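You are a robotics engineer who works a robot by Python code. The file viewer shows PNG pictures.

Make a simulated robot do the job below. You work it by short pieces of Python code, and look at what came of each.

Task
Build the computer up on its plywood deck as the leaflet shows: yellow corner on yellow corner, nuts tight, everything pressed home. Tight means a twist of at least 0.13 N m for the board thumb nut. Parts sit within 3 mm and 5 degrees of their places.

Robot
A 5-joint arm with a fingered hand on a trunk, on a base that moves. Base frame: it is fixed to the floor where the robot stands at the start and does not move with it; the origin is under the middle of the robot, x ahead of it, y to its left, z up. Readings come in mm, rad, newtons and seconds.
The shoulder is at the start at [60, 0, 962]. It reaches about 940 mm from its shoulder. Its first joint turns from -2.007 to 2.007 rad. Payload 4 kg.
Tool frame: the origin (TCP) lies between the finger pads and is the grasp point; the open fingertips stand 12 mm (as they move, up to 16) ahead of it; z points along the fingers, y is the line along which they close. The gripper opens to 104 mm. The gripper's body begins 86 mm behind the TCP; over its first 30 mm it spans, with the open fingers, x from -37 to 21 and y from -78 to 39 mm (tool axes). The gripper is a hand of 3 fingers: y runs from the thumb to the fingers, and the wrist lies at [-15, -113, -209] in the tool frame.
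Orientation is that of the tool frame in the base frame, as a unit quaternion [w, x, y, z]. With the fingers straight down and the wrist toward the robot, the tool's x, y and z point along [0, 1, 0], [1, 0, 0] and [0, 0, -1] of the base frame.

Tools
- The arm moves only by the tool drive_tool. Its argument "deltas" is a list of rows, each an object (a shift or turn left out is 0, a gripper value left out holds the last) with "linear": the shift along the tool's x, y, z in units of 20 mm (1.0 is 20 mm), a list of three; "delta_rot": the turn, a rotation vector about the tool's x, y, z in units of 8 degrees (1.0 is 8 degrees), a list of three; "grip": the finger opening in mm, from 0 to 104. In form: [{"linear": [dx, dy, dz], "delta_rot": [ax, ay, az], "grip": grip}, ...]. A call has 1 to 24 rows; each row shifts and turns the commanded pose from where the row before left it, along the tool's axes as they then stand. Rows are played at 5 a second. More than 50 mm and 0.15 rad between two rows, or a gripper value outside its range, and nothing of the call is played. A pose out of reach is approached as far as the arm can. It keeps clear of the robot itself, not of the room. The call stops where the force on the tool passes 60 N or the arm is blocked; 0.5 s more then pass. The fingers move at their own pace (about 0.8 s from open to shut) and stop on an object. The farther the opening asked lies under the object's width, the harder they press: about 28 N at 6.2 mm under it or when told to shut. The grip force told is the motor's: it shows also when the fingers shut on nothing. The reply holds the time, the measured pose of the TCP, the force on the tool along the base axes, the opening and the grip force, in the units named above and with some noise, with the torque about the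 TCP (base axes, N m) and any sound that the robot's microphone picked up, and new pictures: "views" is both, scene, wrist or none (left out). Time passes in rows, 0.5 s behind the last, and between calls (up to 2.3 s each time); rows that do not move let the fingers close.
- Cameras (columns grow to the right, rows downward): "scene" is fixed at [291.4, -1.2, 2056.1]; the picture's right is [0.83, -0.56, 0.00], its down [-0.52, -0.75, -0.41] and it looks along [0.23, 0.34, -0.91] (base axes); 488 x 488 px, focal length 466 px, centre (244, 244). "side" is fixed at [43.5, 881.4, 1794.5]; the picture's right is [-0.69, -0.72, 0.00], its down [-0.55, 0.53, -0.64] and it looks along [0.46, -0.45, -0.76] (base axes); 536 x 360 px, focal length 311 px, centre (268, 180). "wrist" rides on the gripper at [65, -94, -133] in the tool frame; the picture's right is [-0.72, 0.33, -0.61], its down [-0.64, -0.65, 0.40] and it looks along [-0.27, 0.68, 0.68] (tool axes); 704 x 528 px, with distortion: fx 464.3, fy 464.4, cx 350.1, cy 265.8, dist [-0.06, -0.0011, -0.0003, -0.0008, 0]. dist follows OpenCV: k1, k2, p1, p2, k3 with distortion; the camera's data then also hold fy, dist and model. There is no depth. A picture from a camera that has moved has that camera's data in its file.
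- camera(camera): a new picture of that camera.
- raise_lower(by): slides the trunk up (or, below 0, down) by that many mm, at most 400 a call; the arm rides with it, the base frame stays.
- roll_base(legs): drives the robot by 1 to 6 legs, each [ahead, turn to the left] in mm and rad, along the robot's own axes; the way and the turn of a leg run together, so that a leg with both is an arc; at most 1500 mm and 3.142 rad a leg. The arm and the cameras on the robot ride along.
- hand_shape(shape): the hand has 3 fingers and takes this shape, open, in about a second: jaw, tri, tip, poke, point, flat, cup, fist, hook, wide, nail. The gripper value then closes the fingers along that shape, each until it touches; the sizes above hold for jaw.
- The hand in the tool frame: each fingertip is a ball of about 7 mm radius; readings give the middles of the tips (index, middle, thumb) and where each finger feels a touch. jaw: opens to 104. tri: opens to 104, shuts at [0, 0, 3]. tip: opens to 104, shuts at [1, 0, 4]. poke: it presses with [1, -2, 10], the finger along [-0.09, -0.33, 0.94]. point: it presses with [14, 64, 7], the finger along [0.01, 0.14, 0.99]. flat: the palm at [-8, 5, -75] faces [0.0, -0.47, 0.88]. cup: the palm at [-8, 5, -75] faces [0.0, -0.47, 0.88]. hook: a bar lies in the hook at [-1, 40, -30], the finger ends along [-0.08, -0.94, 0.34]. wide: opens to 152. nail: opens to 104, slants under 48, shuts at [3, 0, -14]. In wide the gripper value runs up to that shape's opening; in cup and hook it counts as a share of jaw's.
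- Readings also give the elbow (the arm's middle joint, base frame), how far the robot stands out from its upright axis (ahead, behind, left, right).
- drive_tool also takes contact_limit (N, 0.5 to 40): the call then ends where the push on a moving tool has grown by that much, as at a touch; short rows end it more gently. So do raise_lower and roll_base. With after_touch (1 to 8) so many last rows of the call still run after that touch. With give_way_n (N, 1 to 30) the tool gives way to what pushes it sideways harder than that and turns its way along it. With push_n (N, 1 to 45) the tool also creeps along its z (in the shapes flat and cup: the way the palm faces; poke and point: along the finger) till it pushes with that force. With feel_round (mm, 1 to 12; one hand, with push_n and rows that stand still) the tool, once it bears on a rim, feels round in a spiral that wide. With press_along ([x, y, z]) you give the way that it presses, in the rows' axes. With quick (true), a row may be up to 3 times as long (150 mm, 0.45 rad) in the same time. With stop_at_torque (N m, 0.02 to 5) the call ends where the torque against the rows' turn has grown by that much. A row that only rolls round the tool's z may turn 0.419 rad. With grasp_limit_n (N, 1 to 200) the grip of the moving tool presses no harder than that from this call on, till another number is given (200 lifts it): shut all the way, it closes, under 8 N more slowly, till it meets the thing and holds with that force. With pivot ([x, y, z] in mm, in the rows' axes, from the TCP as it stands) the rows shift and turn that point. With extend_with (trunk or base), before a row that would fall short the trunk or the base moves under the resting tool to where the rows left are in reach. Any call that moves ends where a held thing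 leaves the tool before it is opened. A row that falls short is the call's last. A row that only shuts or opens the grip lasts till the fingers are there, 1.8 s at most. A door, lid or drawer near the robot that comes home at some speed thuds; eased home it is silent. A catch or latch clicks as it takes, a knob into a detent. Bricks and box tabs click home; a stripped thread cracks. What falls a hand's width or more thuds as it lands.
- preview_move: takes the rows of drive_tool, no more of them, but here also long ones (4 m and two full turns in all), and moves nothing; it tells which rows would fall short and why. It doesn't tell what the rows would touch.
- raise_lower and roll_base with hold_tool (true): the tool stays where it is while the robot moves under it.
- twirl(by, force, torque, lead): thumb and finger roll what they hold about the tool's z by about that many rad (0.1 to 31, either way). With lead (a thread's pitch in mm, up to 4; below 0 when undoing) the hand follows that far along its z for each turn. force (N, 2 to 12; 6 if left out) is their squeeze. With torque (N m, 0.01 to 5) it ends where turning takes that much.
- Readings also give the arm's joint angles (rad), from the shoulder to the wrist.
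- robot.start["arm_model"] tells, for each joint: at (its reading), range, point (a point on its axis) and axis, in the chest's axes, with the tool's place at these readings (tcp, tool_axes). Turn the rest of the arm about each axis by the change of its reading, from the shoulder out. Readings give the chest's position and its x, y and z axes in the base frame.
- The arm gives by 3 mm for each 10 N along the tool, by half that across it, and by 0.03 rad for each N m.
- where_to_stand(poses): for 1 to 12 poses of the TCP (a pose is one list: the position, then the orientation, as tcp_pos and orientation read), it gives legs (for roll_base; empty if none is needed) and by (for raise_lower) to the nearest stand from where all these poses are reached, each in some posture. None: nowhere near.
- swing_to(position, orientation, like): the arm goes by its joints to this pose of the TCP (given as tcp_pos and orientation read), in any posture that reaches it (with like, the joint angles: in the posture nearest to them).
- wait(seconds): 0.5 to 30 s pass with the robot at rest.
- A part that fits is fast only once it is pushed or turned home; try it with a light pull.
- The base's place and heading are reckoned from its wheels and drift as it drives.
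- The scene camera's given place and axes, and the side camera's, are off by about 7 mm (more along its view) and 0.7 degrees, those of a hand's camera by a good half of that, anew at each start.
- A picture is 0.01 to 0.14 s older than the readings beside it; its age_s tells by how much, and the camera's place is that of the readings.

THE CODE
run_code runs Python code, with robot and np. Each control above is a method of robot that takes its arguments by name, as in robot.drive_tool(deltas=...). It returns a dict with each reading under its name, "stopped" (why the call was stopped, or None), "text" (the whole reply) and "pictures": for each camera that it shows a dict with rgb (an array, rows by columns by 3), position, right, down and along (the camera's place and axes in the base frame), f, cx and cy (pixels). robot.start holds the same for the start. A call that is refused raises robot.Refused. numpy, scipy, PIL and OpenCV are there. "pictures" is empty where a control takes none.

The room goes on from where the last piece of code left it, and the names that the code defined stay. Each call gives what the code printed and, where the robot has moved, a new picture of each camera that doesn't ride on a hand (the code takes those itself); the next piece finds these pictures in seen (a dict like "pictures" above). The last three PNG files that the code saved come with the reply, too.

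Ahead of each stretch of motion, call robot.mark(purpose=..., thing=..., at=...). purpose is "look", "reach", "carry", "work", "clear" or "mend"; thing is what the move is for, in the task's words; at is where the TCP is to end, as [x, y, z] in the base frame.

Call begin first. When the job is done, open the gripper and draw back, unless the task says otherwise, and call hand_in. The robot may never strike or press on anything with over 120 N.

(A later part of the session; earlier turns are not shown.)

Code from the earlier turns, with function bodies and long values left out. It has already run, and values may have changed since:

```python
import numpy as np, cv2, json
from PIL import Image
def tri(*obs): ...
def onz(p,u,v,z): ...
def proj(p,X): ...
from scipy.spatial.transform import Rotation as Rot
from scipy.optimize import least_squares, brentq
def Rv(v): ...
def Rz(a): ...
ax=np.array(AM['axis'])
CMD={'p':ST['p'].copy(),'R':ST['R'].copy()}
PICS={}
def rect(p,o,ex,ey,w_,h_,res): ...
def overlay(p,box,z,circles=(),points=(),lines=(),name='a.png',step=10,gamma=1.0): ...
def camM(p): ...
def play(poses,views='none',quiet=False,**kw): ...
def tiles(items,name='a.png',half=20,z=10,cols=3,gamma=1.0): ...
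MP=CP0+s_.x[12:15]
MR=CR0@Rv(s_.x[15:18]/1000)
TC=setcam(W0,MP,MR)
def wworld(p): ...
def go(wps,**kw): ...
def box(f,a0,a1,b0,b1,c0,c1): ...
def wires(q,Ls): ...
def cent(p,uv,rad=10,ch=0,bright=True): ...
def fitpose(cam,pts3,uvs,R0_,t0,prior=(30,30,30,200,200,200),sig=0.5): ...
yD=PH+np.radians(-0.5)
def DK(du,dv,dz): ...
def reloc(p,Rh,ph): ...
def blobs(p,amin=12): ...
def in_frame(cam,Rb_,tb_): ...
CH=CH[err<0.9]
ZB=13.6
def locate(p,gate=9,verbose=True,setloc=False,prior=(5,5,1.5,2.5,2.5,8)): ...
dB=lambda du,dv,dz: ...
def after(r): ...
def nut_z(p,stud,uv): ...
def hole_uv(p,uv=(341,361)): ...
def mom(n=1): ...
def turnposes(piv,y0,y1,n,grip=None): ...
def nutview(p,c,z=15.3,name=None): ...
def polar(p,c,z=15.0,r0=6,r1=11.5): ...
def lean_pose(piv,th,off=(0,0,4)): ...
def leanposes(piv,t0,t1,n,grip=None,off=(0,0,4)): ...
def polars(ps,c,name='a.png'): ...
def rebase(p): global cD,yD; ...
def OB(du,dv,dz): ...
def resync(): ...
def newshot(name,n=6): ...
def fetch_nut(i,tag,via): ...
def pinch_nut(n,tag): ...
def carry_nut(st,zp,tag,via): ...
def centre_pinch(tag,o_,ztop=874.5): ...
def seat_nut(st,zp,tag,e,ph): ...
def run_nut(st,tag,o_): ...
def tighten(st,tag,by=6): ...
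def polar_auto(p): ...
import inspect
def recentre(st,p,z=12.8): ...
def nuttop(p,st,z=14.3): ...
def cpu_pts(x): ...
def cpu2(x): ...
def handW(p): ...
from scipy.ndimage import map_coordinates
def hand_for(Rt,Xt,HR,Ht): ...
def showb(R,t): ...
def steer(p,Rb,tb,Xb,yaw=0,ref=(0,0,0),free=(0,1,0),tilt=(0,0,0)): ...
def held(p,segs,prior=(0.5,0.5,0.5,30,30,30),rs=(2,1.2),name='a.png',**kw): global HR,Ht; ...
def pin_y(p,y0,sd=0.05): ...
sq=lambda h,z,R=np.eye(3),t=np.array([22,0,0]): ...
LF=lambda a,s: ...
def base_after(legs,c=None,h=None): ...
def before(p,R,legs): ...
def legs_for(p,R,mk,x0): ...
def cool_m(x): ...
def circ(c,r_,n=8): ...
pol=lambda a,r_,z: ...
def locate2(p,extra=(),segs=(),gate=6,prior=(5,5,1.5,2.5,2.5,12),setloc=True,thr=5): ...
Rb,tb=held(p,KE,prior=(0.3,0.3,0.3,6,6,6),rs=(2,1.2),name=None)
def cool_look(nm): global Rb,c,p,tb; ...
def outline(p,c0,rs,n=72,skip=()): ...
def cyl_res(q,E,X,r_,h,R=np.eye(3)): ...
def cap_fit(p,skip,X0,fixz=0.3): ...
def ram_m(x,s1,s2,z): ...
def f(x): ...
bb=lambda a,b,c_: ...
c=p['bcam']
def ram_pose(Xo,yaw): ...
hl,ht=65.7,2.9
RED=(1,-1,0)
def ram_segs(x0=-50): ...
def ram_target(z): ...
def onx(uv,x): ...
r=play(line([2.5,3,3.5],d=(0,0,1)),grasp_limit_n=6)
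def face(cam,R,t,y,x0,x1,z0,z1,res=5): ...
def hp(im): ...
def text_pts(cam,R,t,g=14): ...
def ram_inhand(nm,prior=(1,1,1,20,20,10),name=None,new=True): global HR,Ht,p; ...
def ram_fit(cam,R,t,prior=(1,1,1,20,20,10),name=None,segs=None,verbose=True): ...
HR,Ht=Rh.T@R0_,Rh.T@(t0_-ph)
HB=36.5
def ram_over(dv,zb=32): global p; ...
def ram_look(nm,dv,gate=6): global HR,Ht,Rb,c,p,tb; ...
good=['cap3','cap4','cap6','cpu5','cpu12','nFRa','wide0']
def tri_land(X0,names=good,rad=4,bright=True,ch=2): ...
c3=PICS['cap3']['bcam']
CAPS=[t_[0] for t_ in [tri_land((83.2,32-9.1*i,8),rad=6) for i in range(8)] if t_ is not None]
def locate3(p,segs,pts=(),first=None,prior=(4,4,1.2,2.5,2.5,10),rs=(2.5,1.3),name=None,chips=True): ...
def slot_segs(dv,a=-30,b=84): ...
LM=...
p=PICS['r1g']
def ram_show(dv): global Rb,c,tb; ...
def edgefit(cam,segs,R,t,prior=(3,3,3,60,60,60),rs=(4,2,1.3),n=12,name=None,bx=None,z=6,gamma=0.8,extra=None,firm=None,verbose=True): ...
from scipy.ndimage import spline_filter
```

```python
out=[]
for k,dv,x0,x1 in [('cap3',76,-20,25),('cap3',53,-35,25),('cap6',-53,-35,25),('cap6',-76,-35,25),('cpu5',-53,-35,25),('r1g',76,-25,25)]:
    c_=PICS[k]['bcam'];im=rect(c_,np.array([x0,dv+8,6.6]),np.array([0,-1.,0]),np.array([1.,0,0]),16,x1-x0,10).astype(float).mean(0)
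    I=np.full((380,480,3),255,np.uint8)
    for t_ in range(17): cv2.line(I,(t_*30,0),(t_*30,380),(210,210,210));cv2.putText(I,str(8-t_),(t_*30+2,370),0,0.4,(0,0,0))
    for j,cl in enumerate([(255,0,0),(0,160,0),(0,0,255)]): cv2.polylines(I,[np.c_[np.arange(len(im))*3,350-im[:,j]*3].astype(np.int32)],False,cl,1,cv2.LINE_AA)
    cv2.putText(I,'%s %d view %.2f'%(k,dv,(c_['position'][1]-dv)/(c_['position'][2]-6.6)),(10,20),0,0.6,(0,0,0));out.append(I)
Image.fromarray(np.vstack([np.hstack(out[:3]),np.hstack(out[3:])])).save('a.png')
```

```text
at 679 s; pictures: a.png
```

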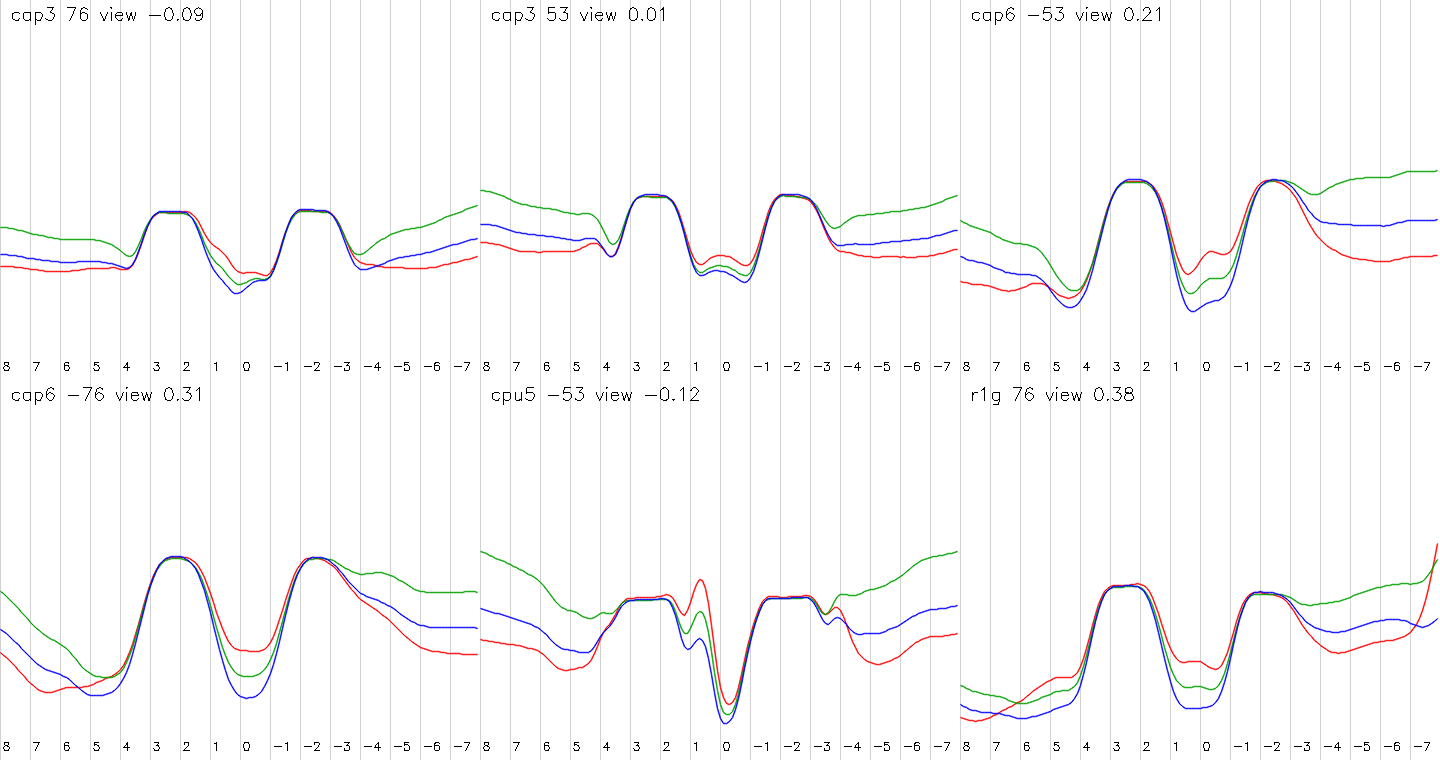

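```python
CAPS=[t_[0] for t_ in [tri_land((83.3,32-9.14*i,9),names=['cap3','cap4','cap5','cpu5','cpu12','nFRa','cpu7'],rad=7) for i in range(8)] if t_ is not None];print(np.round(CAPS,1).tolist())
def locate3(p,segs,pts=(),first=None,prior=(4,4,3,5,5,10),rs=(2.0,1.0),name=None,chips=True,z0=-0.7):
    "board pose from edges, landmarks (X,bright,rad) and chips; first: (X,uv) pairs for the start"
    cam=in_frame(wworld(p),Rz(yD),DK(0,0,ZB));R,t=np.eye(3),np.array([0,0,z0])
    if first:
        s=least_squares(lambda x:np.r_[np.hstack([proj(cam,Rz(x[2]/1000)@np.array(X,float)+[x[0],x[1],z0])-uv for X,uv in first]),x[2]/8],np.zeros(3));R,t=Rz(s.x[2]/1000),np.array([s.x[0],s.x[1],z0])
    B_=blobs(p,5)[:,:2]
    for it in range(2):
        ob=[]
        for X,br,rad in pts:
            uv=proj(cam,R@np.array(X,float)+t);d=R@np.array(X,float)+t-cam['position']
            if d@cam['along']<0.7*np.linalg.norm(d) or not(9<uv[0]<695 and 9<uv[1]<519): continue
            try: u2=np.array(cent(p,uv,rad,ch=2 if br else 1,bright=br))
            except Exception: continue
            if np.hypot(*(u2-uv))<(3.5,1.8)[it]: ob.append((np.array(X,float),u2,0.5))
        if chips and len(B_):
            Y=CH@R.T+t;d=Y-cam['position'];vis=(d@cam['along'])>0.7*np.linalg.norm(d,axis=1);uv=proj(cam,Y[vis]);dd=np.linalg.norm(uv[:,None]-B_[None],axis=2)
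            ob+=[(X,B_[j],0.3) for X,j,m in zip(CH[vis],dd.argmin(1),dd.min(1)) if m<(2.5,1.2)[it]]
        ex=lambda R_,t_:np.hstack([(proj(cam,R_@X+t_)-uv)/sg for X,uv,sg in ob]+[[]])
        fm=lambda R_,t_:[(t_[2]+(R_@p.get('near',[22,0,0]))[2]-z0)/0.7,R_[0,2]/0.002,R_[1,2]/0.002]
        R,t=edgefit(cam,segs,R,t,prior=prior,rs=rs,extra=ex,firm=fm,verbose=it==1,name=name if it else None,z=3)
    c=in_frame(cam,R,t);Rh=camM(c)@MR.T;ph=c['position']-Rh@MP;p['bcam']=c;p['bR']=Rh;p['bp']=ph
    print('  locate3: points',len(ob),'res',np.round([np.hypot(*(proj(c,X)-uv)) for X,uv,_ in ob],1).tolist(),'board moved',t,np.round(Rot.from_matrix(R).as_rotvec()*1000,1),'hand',ph)
    reloc(p,Rz(yD)@Rh,DK(0,0,ZB)+Rz(yD)@ph);return ph,Rh
BLU=(0,0,1)
def slot_segs(dv,a=-30,b=84,ys=(1.2,-1.2,3.35)): return [((x0,dv+y,6.6),(x1,dv+y,6.6),BLU) for x0,x1 in((a,28),(40,b)) for y in ys]
LM=[((33.8,dv,6.7),True,4) for dv in(76,53,-53,-76)]+[((84.9,104.3,14.7),False,5),((85,-103.6,14.6),False,5)]
p=PICS['r1g'];locate3(p,slot_segs(76),LM,first=[((84.9,104.3,14.7),(286,245.5)),((33.8,76,6.7),(282.7,362))],rs=(1.5,1.0))
def ram_show(dv):
    global Rb,tb,c
    c=p['bcam'];Rb,tb=p['bR']@HR,p['bp']+p['bR']@Ht;showb(Rb,tb)
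    print('  blade ends',np.round([tb+Rb@[sg*hl,0,-HB] for sg in(1,-1)],2).tolist())
    overlay(p,(160,200,440,528),4,step=20,gamma=0.6,lines=wires(c,box(bb,-48,92,dv-3.35,dv+3.35,0,6.6)[1:2]+[np.array([tb+Rb@[sg*hl,0,-HB] for sg in(1,-1)])]),points=[proj(c,[83.3,32-9.14*i,9]) for i in range(4)])
ram_show(76)
```

```text
[[81.1, 32.3, 11.4], [81.7, 23.2, 10.2], [74.9, 10.9, 15.6], [65.6, -9.5, 20.8], [83.0, -14.2, 7.8], [80.7, -23.7, 10.7]]
  edgefit 70 of 72 med [-0.2 -0.1  0.2 -0.7 -0.1  0.3] shift [-0.4  0.2  0.7 -0.9 -0.1 -0. ] sd [0.4 0.2 0.6 1.8 1.8 1.4]
  locate3: points 3 res [0.8, 1.7, 0.6] board moved [-0.4  0.8 -0.5] [ 0.1 -0.1 -5.2] hand [18.6 74.3 57.1]
  centre [19.8 77.8 68.7] rot about du,dv,z deg [1.07, 0.49, -0.18]
  blade ends [[85.22, 78.24, 31.64], [-46.17, 78.65, 32.76]]
at 679 s; pictures: a.png
```

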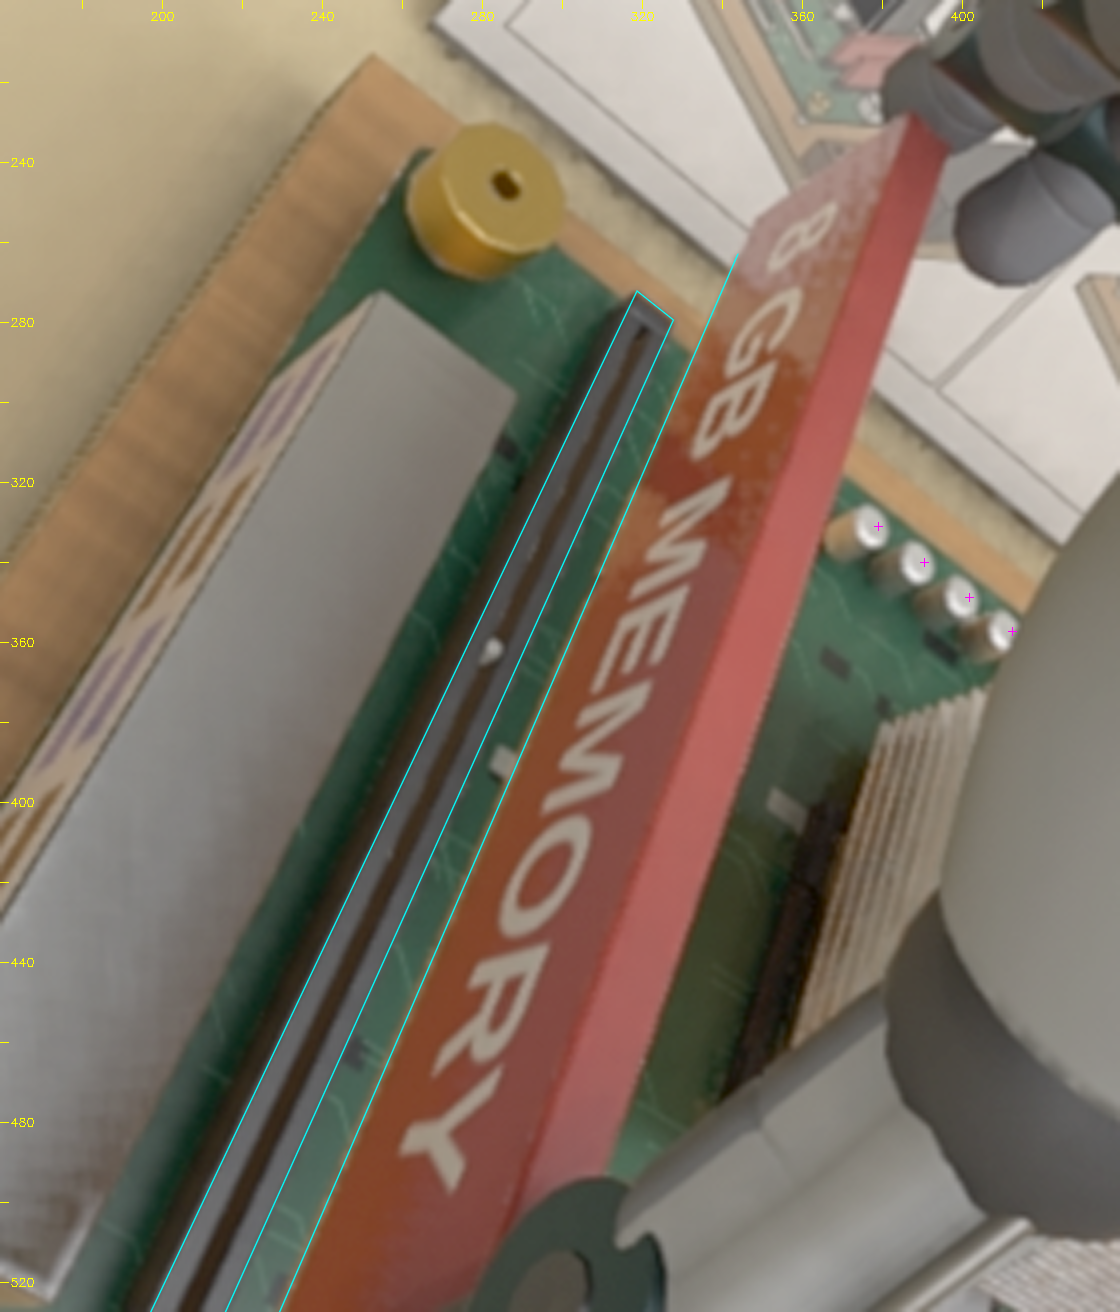

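```python
src=inspect.getsource(edgefit)
src=src.replace("Wt.append(np.tile(s[2] if len(s)>2 else (0,0,0),(n,1)))","Wt.append(np.tile([*(s[2] if len(s)>2 else (0,0,0)),s[3] if len(s)>3 else 0],(n,1)))").replace("Wt=np.vstack(Wt).astype(float)","Wt=np.vstack(Wt).astype(float);Sg=Wt[:,3];Wt=Wt[:,:3]").replace("        j=sc.argmax(1)","        sc=np.where(Sg[:,None]!=0,Sg[:,None]*(g*Wt[:,None]).sum(2),sc);j=sc.argmax(1)")
exec(src);EDGESRC=src
def slot_segs(dv,a=-30,b=84,ys=((1.2,-1),(-1.2,1),(3.35,1))): return [((x0,dv+y,6.6),(x1,dv+y,6.6),BLU,sg) for x0,x1 in((a,28),(40,b)) for y,sg in ys]
p=PICS['r1g'];locate3(p,slot_segs(76),LM,first=[((84.9,104.3,14.7),(286,245.5)),((33.8,76,6.7),(282.7,362))],rs=(2.5,1.5),name='b.png')
ram_show(76)
```

```text
edgefit 72 of 72 med [-0.2 -0.   0.2 -0.6 -0.1  0.3] shift [-0.1  0.   0.   0.  -0.   0. ] sd [0.4 0.2 0.5 1.8 1.8 1.4]
  locate3: points 4 res [0.9, 1.6, 1.9, 0.7] board moved [ 0.3 -0.1 -0.9] [ 0.3 -0.3  0.1] hand [18.4 74.5 57.4]
  centre [19.6 77.9 69. ] rot about du,dv,z deg [1.06, 0.49, -0.19]
  blade ends [[84.97, 78.37, 31.97], [-46.42, 78.79, 33.11]]
at 679 s; pictures: b.png, a.png
```

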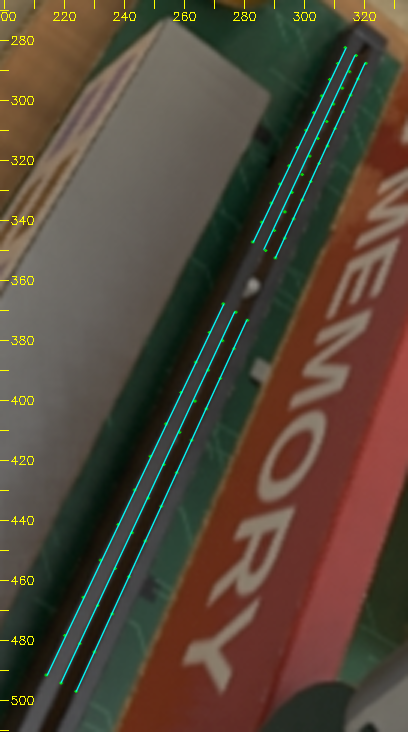

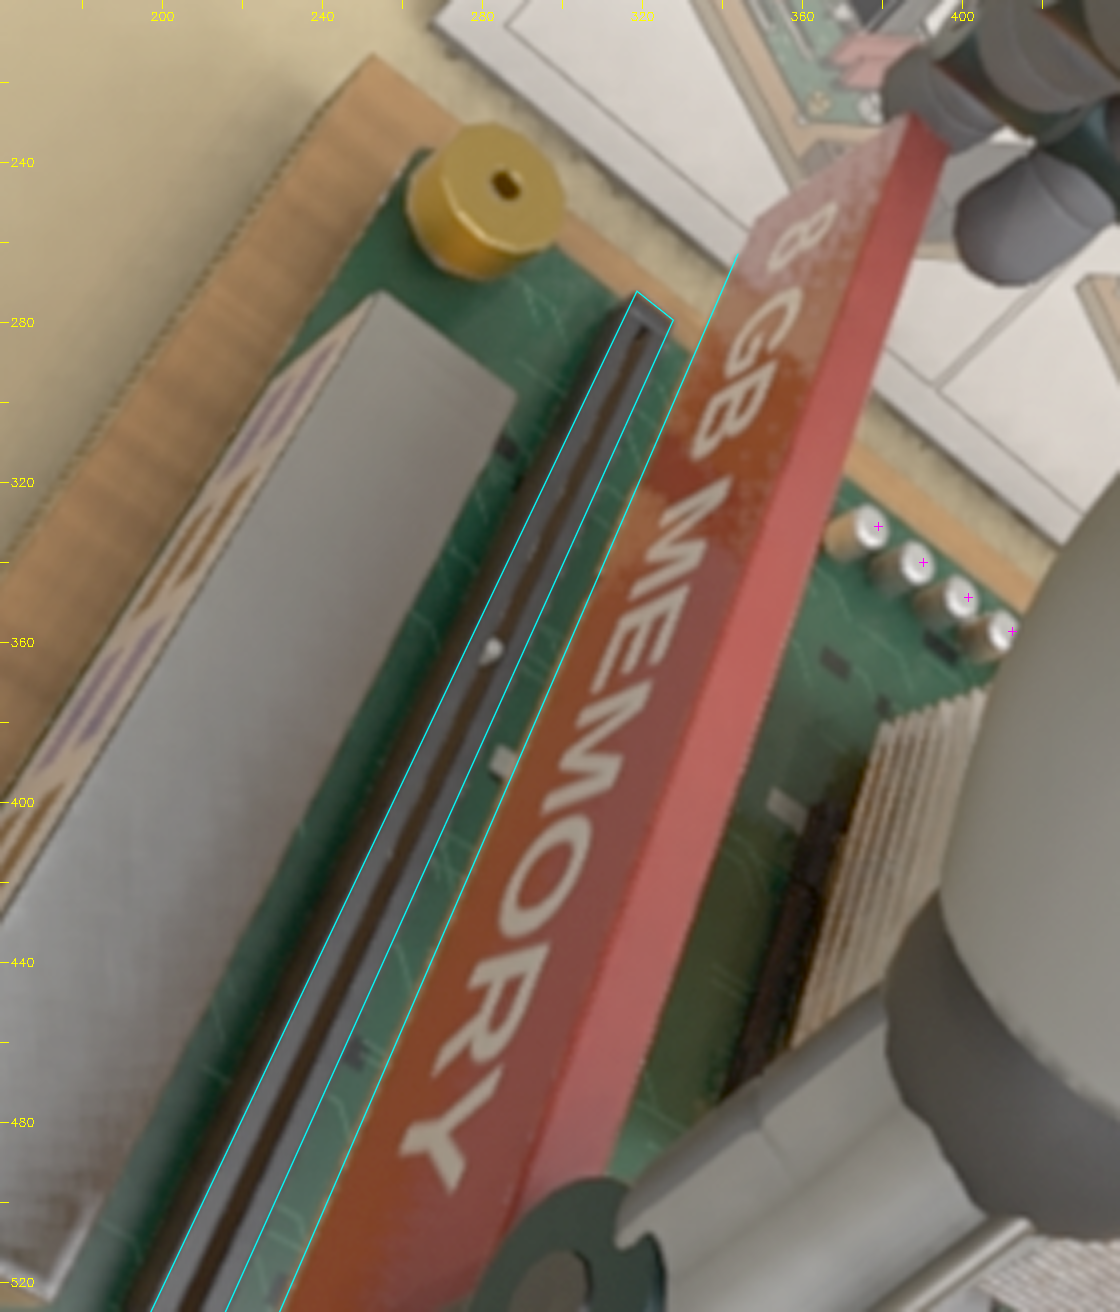

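```python
def ram_step(dv,z,nm,step=12,du=22,segs=None):
    global p
    p1,al1,q1=steer(p,Rb,tb,(du,dv,z),ref=(0,0,-HB),free=(1,0,0))
    go([(p1,al1,q1)],step=step,quiet=True)
    ram_inhand(nm,prior=(0.3,0.3,0.3,6,4,3));locate3(p,segs or slot_segs(dv,ys=((1.2,-1),(3.35,1))),LM,rs=(2.2,1.3));ram_show(dv)
ram_step(76,9.8,'r1h')
```

```text
tilt deg 0.72 off -0.0015 move [  2.6  -2.4 -22.7]
  edgefit 74 of 84 med [-0.5 -0.3  0.6  1.3  0.4  0.1 -0. ] shift [-0.1 -0.   0.  -0.4  4.5 -0.1] sd [0.1 0.1 0.2 2.2 3.  1.1]
  text 6 0.19
  ends in hand [[6.9, 67.0, -10.6], [0.3, -64.3, -12.5]] roll -1.9
  edgefit 32 of 48 med [-0.2  0.2 -0.1  0. ] shift [ 0.1 -0.  -0.3  1.2  0.2 -1.8] sd [0.3 0.2 0.5 1.8 1.8 1.8]
  locate3: points 3 res [1.4, 1.1, 1.2] board moved [ 0.9 -0.2 -0.7] [ 0.1 -0.1 -4.3] hand [19.8 72.1 34.9]
  centre [21.1 75.6 46.4] rot about du,dv,z deg [1.89, -0.09, 0.09]
  blade ends [[86.86, 76.93, 10.07], [-44.54, 76.73, 9.85]]
at 679 s; pictures: scene, side, a.png
```

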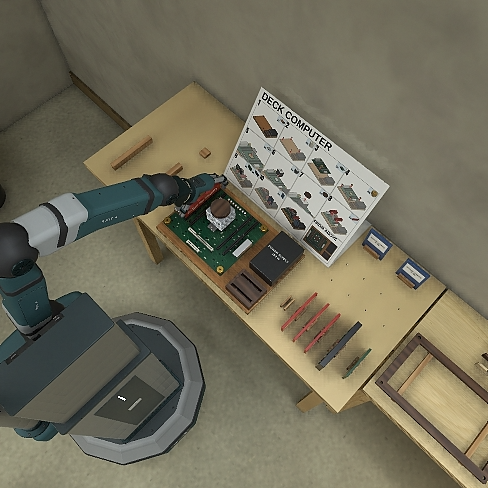

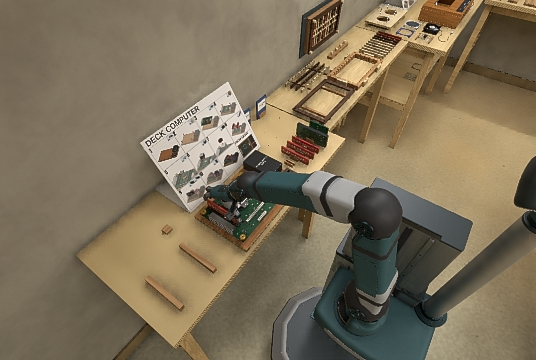

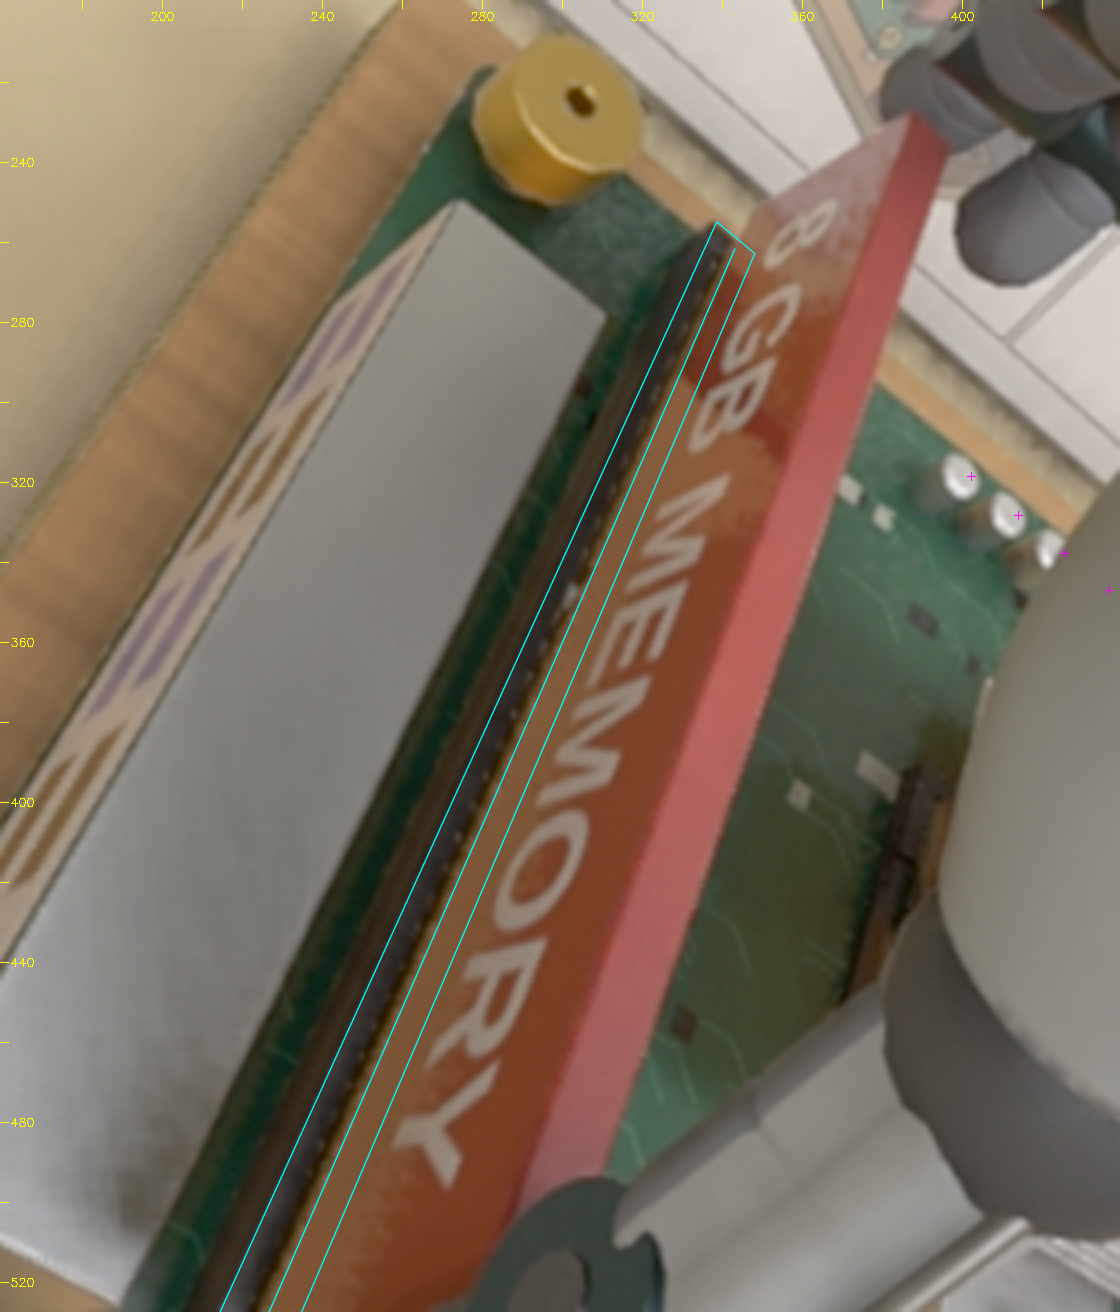

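```python
HRh,Hth=HR.copy(),Ht.copy()
HR,Ht=ram_fit(dict(TC,rgb=PICS['r1f']['rgb']),HR,Ht);HRf,Htf=HR.copy(),Ht.copy();print(np.round([Ht+HR@[sg*hl,0,0] for sg in(1,-1)],1).tolist(),np.degrees(np.arcsin(HR[0,2])))
ims=[face(dict(TC,rgb=PICS[k]['rgb']),HRf,Htf,0.65,-70,70,-50,-5,9) for k in('r1f','r1g','r1h')]
I=(255*(np.vstack(ims)/255.)**0.55).astype(np.uint8).copy()
for i in range(3): cv2.line(I,(0,int(i*405+31.5*9)),(60,int(i*405+31.5*9)),(0,255,255));cv2.line(I,(600,int(i*405+31.5*9)),(700,int(i*405+31.5*9)),(0,255,255));cv2.line(I,(1100,int(i*405+31.5*9)),(1200,int(i*405+31.5*9)),(0,255,255))
Image.fromarray(I).save('a.png')
```

```text
edgefit 67 of 84 med [-0.1 -0.1 -0.1  1.3  0.1  0.  -0. ] shift [ 0.1 -0.1 -0.2  1.2 -0.9  0.4] sd [0.2 0.2 0.4 3.6 3.5 1.8]
  text 6 0.14
[[6.7, 66.5, -10.8], [-0.5, -64.7, -12.2]] 0.4502013698627946
at 679 s; pictures: a.png
```

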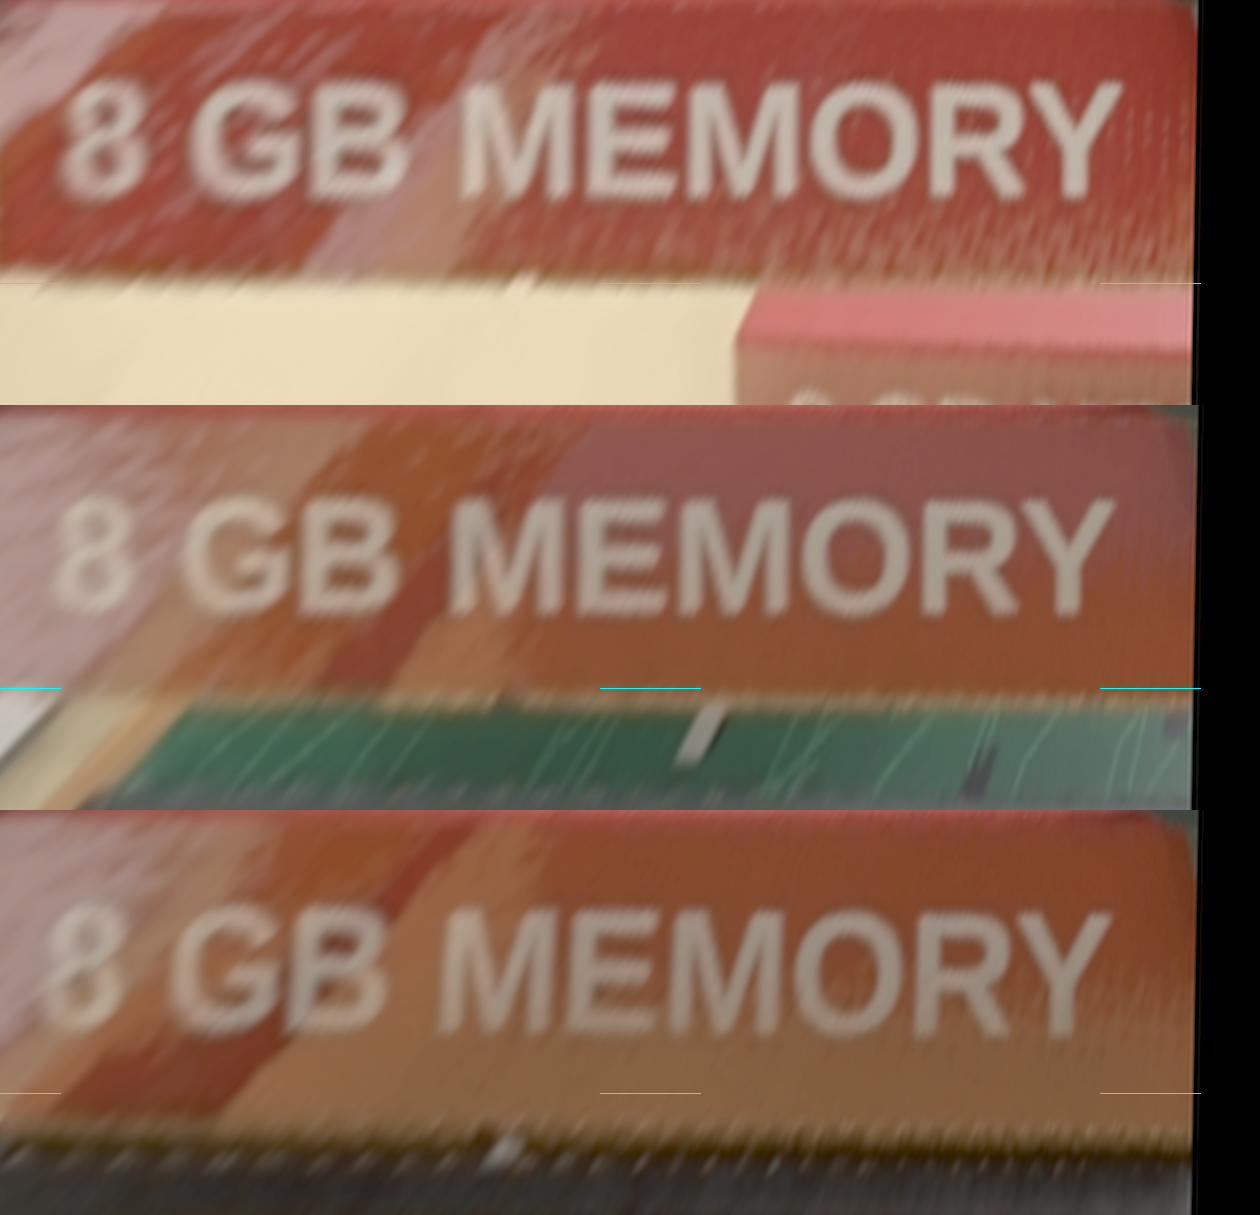

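```python
RSEG=[s for i,s in enumerate(ram_segs(-35)) if i not in(2,3,4,5)]+[((hl,ht,-10),(hl,ht,-27),RED),((-50,0.65,-HB),(5,0.65,-HB),(1,0.5,0)),((16,0.65,-HB),(62,0.65,-HB),(1,0.5,0))]
def ram_inhand(nm,prior=(1,1,1,20,20,10),name=None,new=True,segs=None):
    global HR,Ht,p
    p=newshot(nm,6) if new else PICS[nm];tc=dict(TC,rgb=p['rgb']);HR,Ht=ram_fit(tc,HR,Ht,prior=prior,name=name,segs=segs or RSEG)
    print('  ends in hand',np.round([Ht+HR@[sg*hl,0,0] for sg in(1,-1)],1).tolist(),'roll',round(np.degrees(np.arcsin(HR[0,2])),1))
for k in('r1f','r1g','r1h'): ram_inhand(k,new=False,prior=(0.3,0.3,0.3,6,30,3))
def groove_view(dv,name='b.png'):
    c=p['bcam'];im=rect(c,np.array([95,dv+7,6.6]),np.array([-1.,0,0]),np.array([0,-1.,0]),135,14,10);im=cv2.resize((255*(im/255.)**0.5).astype(np.uint8),None,fx=1,fy=3)
    for y in(3.35,1.2,-1.2):
        for x0 in range(0,1350,150): cv2.line(im,(x0,int((7-y)*30)),(x0+25,int((7-y)*30)),(0,255,255))
    Image.fromarray(im).save(name)
locate3(p,slot_segs(76,ys=((3.35,1),)),LM,rs=(2.2,1.3));ram_show(76);groove_view(76)
```

```text
edgefit 79 of 84 med [-0.1 -0.1  0.1  0.  -0.  -0.1 -0. ] shift [ 0.  -0.  -0.  -0.4  0.2  0.2] sd [0.1 0.1 0.2 2.2 2.2 1.1]
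  text 6 0.13
  ends in hand [[6.7, 66.6, -10.7], [-0.5, -64.6, -12.1]] roll 0.4
  edgefit 82 of 84 med [-0.5  0.1  0.3  0.3 -0.1  0.1 -0. ] shift [-0.   0.   0.1 -1.1 -0.1 -0.1] sd [0.1 0.1 0.2 2.2 2.3 1.1]
  text 6 0.18
  ends in hand [[6.8, 67.0, -10.3], [-0.3, -64.2, -11.7]] roll -0.5
  edgefit 83 of 84 med [-0.5 -0.2  0.4  0.2  0.   0.   0.1] shift [-0.   0.1  0.   1.3  0.2  0.5] sd [0.1 0.1 0.2 2.2 2.4 1.1]
  text 6 0.2
  ends in hand [[6.7, 67.2, -10.4], [-0.0, -64.0, -11.7]] roll -2.1
  edgefit 9 of 24 med [-0.2  1.3] shift [ 0.  -0.1 -0.3  1.1 -0.1 -0.7] sd [0.3 0.2 0.4 1.7 1.8 2. ]
  locate3: points 4 res [0.9, 0.4, 0.2, 0.1] board moved [-0.   0.1 -0.9] [0.4 0.1 5.5] hand [20.2 71.8 35.1]
  centre [21.8 75.1 46.2] rot about du,dv,z deg [2.1, -0.32, -0.13]
  blade ends [[87.69, 76.27, 10.07], [-43.71, 76.58, 9.33]]
at 679 s; pictures: a.png, b.png
```

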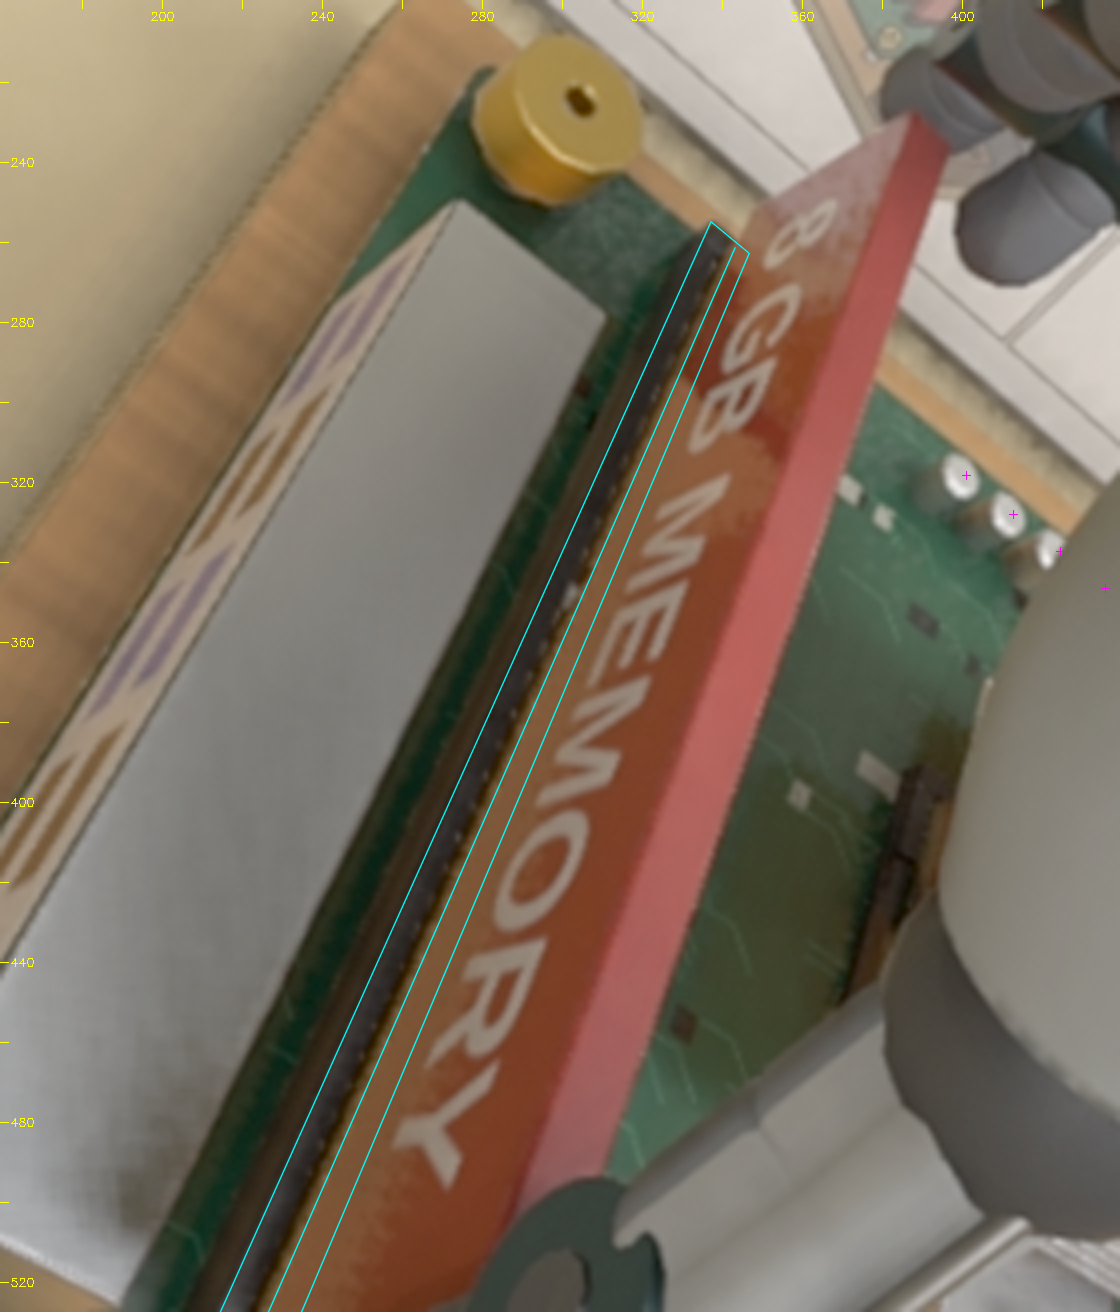

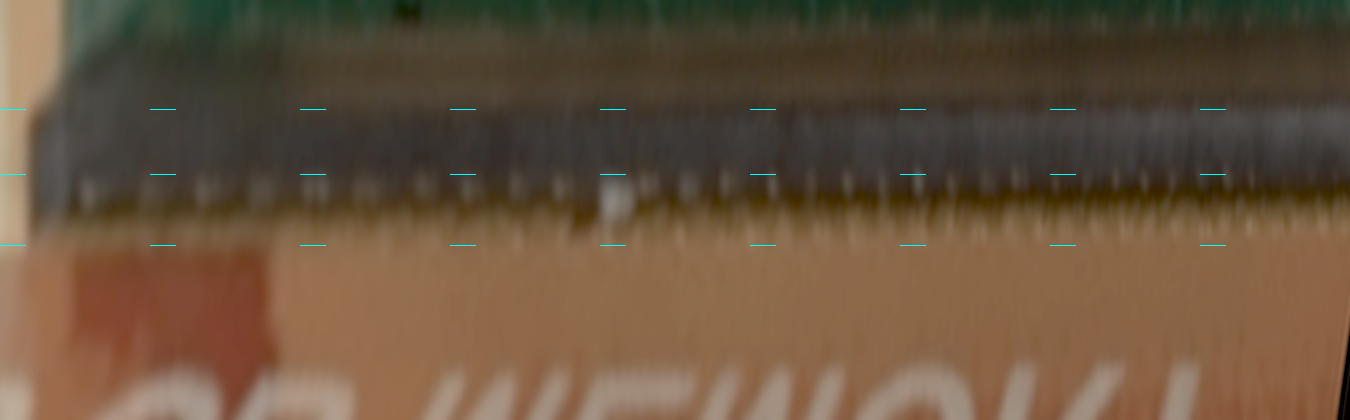

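```python
def ram_down(d0,steps,lim,nm,dv):
    global r
    p1=CMD['p']+dB(*d0);P=[(p1.copy(),CMD['R'],None)]
    for s in steps: p1=p1-[0,0,s];P.append((p1.copy(),CMD['R'],None))
    r=play(P,contact_limit=lim)
    ram_inhand(nm,prior=(0.5,0.5,0.7,8,30,3));locate3(p,slot_segs(dv,ys=((3.35,1),)),LM,rs=(2.2,1.3));ram_show(dv);groove_view(dv)
ram_down((-0.4,-0.8,-1.0),[0.9,0.8,0.7,0.7,0.8,1,1,1,1,0.8],2.5,'r1i',76)
```

```text
time_s=680.5 | stopped=stopped in row 3: the force on the tool changed by as much as was asked; the commanded pose now lies on the row's line, as far along as the tool got | force=[-0.1, 0.3, 1.6] | moment=[0.01, -0.01, -0.04] | finger_gap=131.1 | grip_force=6.3 | tcpT [675.8 453.7 929.7]
   > touch: [[6.0, 69.0, -9.9], -, [-0.3, -64.0, -11.2]]
   > stopped in row 3: the force on the tool changed by as much as was asked; the commanded pose now lies on the row's line, as far along as the tool got
   off cmd [-2.  -1.3  0. ] [0.002, 0.009, -0.004]
  edgefit 83 of 84 med [-0.6 -0.3  0.1 -0.1 -0.3 -0.4  0.6] shift [-0.   0.   0.   0.4  0.3  0.2] sd [0.2 0.2 0.3 2.9 3.1 1.4]
  text 6 0.14
  ends in hand [[6.9, 67.0, -10.7], [-0.2, -64.2, -11.8]] roll -3.5
  edgefit 11 of 24 med [-0.3  1.3] shift [ 0.1 -0.1 -0.2 -0.1 -0.   0. ] sd [0.3 0.2 0.4 1.6 1.8 2. ]
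  locate3: points 4 res [1.1, 0.8, 0.1, 0.3] board moved [ 0.1 -0.6 -1.6] [0.1 0.2 5.2] hand [18.6 71.2 35.4]
  centre [20.1 74.5 46.7] rot about du,dv,z deg [3.44, -0.31, -0.35]
  blade ends [[85.95, 76.24, 10.59], [-45.45, 77.07, 9.91]]
at 680 s; pictures: scene, side, a.png, b.png
```

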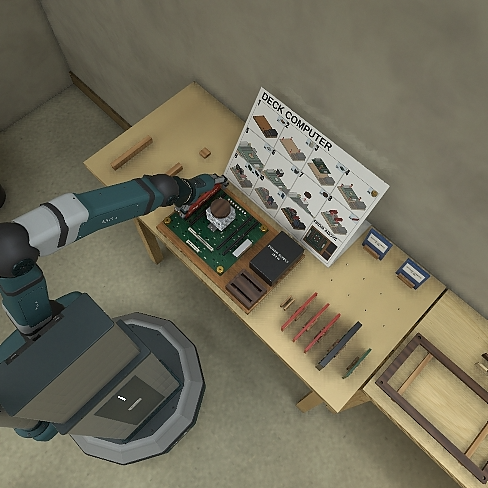

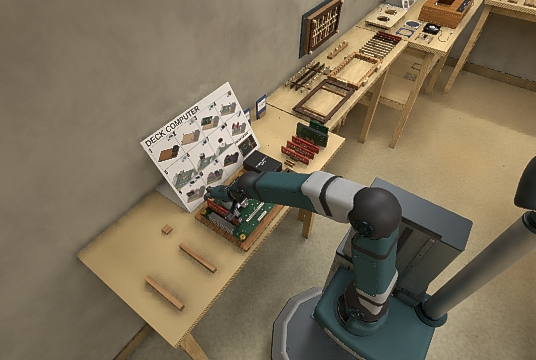

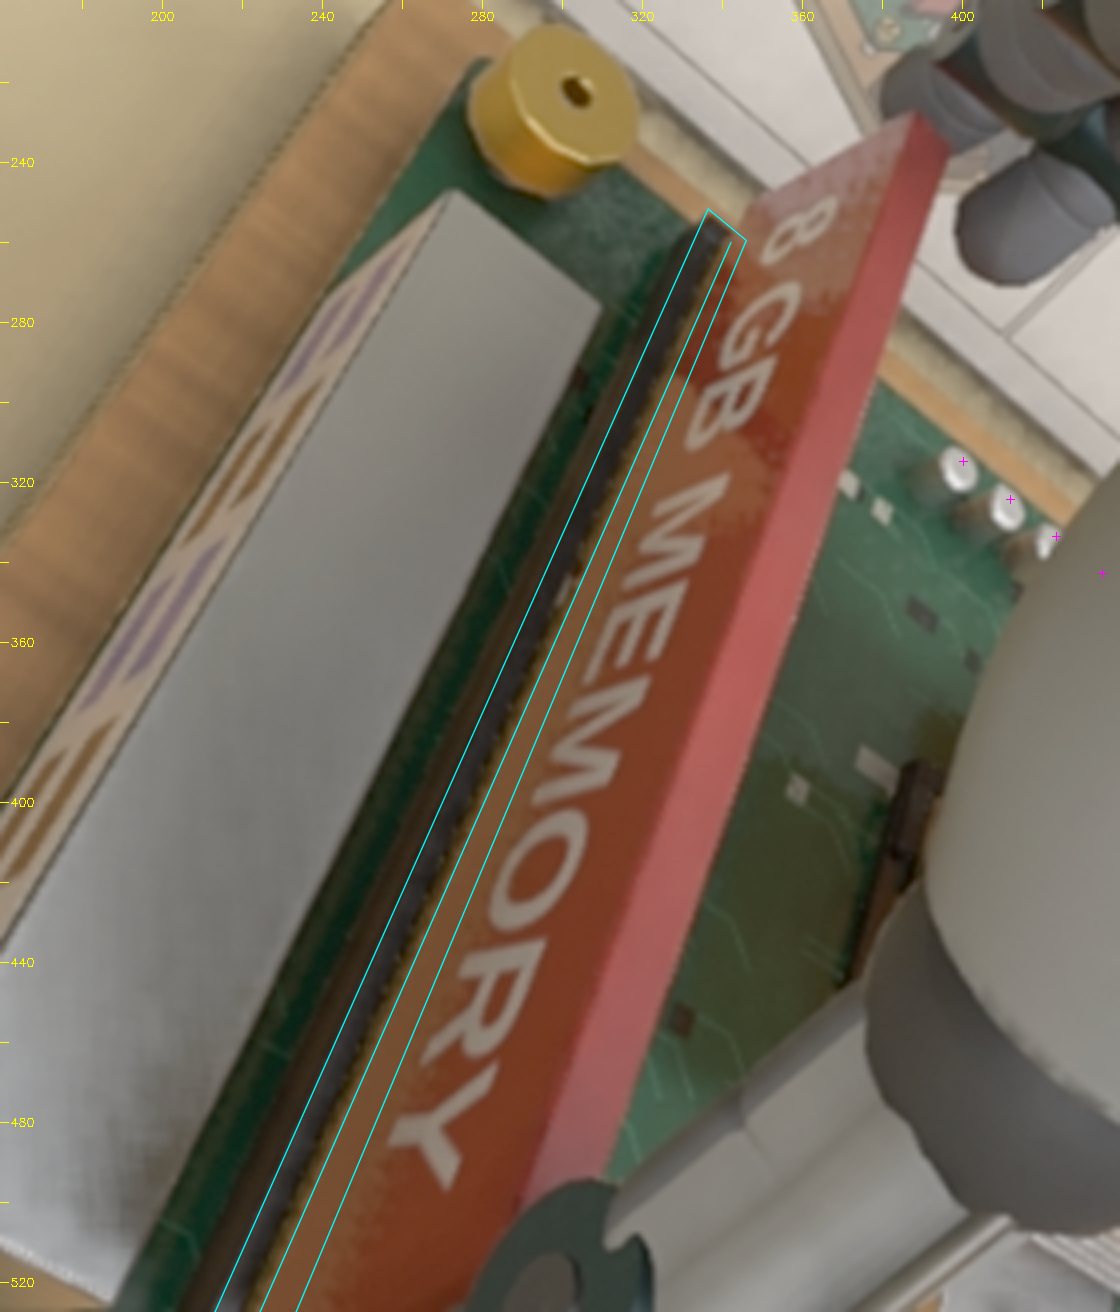

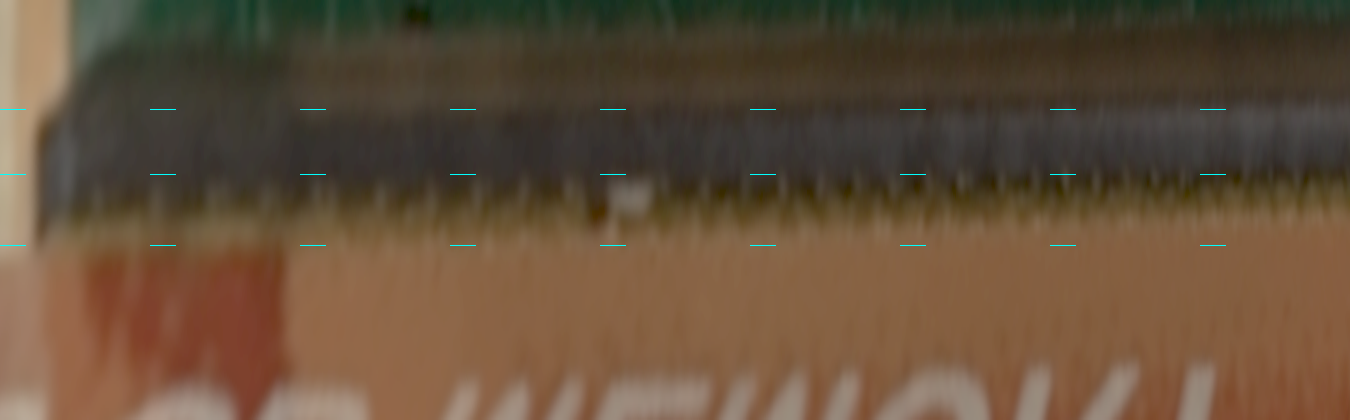

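```python
def key_view(dv,name='c.png'):
    c=p['bcam'];uv=proj(c,[33.8,dv,6.6]);uv2=proj(c,[88,dv,6.6]);tiles([(p,uv,[],[]),(p,uv2,[],[])],name=name,half=16,z=18,cols=2,gamma=0.5)
key_view(76,'d.png')
ram_down((-1.4,0.0,0.3),[0.7,0.7,0.8,1,1,1,1,0.8],2.5,'r1j',76)
```

```text
time_s=682.1 | stopped=stopped in row 6: the force on the tool changed by as much as was asked; the commanded pose now lies on the row's line, as far along as the tool got | force=[0.9, -0.3, 2.4] | moment=[0.01, -0.03, -0.06] | finger_gap=131.1 | grip_force=5.9 | tcpT [675.3 454.5 929.4]
   > touch: [[6.0, 69.8, -9.9], -, [0.5, -62.9, -10.1]]
   > stopped in row 6: the force on the tool changed by as much as was asked; the commanded pose now lies on the row's line, as far along as the tool got
   off cmd [-1.3 -0.3  0. ] [0.003, 0.003, -0.003]
  edgefit 83 of 84 med [-0.7 -0.3  0.2 -0.1 -0.1 -0.3  0.4] shift [-0.1  0.1  0.2 -1.6  0.2 -0.4] sd [0.2 0.2 0.3 3.  2.9 1.4]
  text 6 0.17
  ends in hand [[6.9, 67.6, -10.9], [-0.1, -63.7, -10.9]] roll -2.6
  edgefit 10 of 24 med [-0.3  1.3] shift [-0.7  0.1 -0.1  1.4  0.3 -3.5] sd [0.5 0.3 0.5 1.8 1.8 2. ]
  locate3: points 3 res [1.1, 0.5, 0.2] board moved [-0.4  0.5 -0.5] [ 0.1  0.1 -4.5] hand [19.  71.4 34.2]
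  centre [21.  74.7 45.1] rot about du,dv,z deg [2.51, -0.95, -0.06]
  blade ends [[87.29, 76.24, 9.74], [-44.1, 76.42, 7.55]]
at 682 s; pictures: scene, side, d.png, a.png, b.png
```

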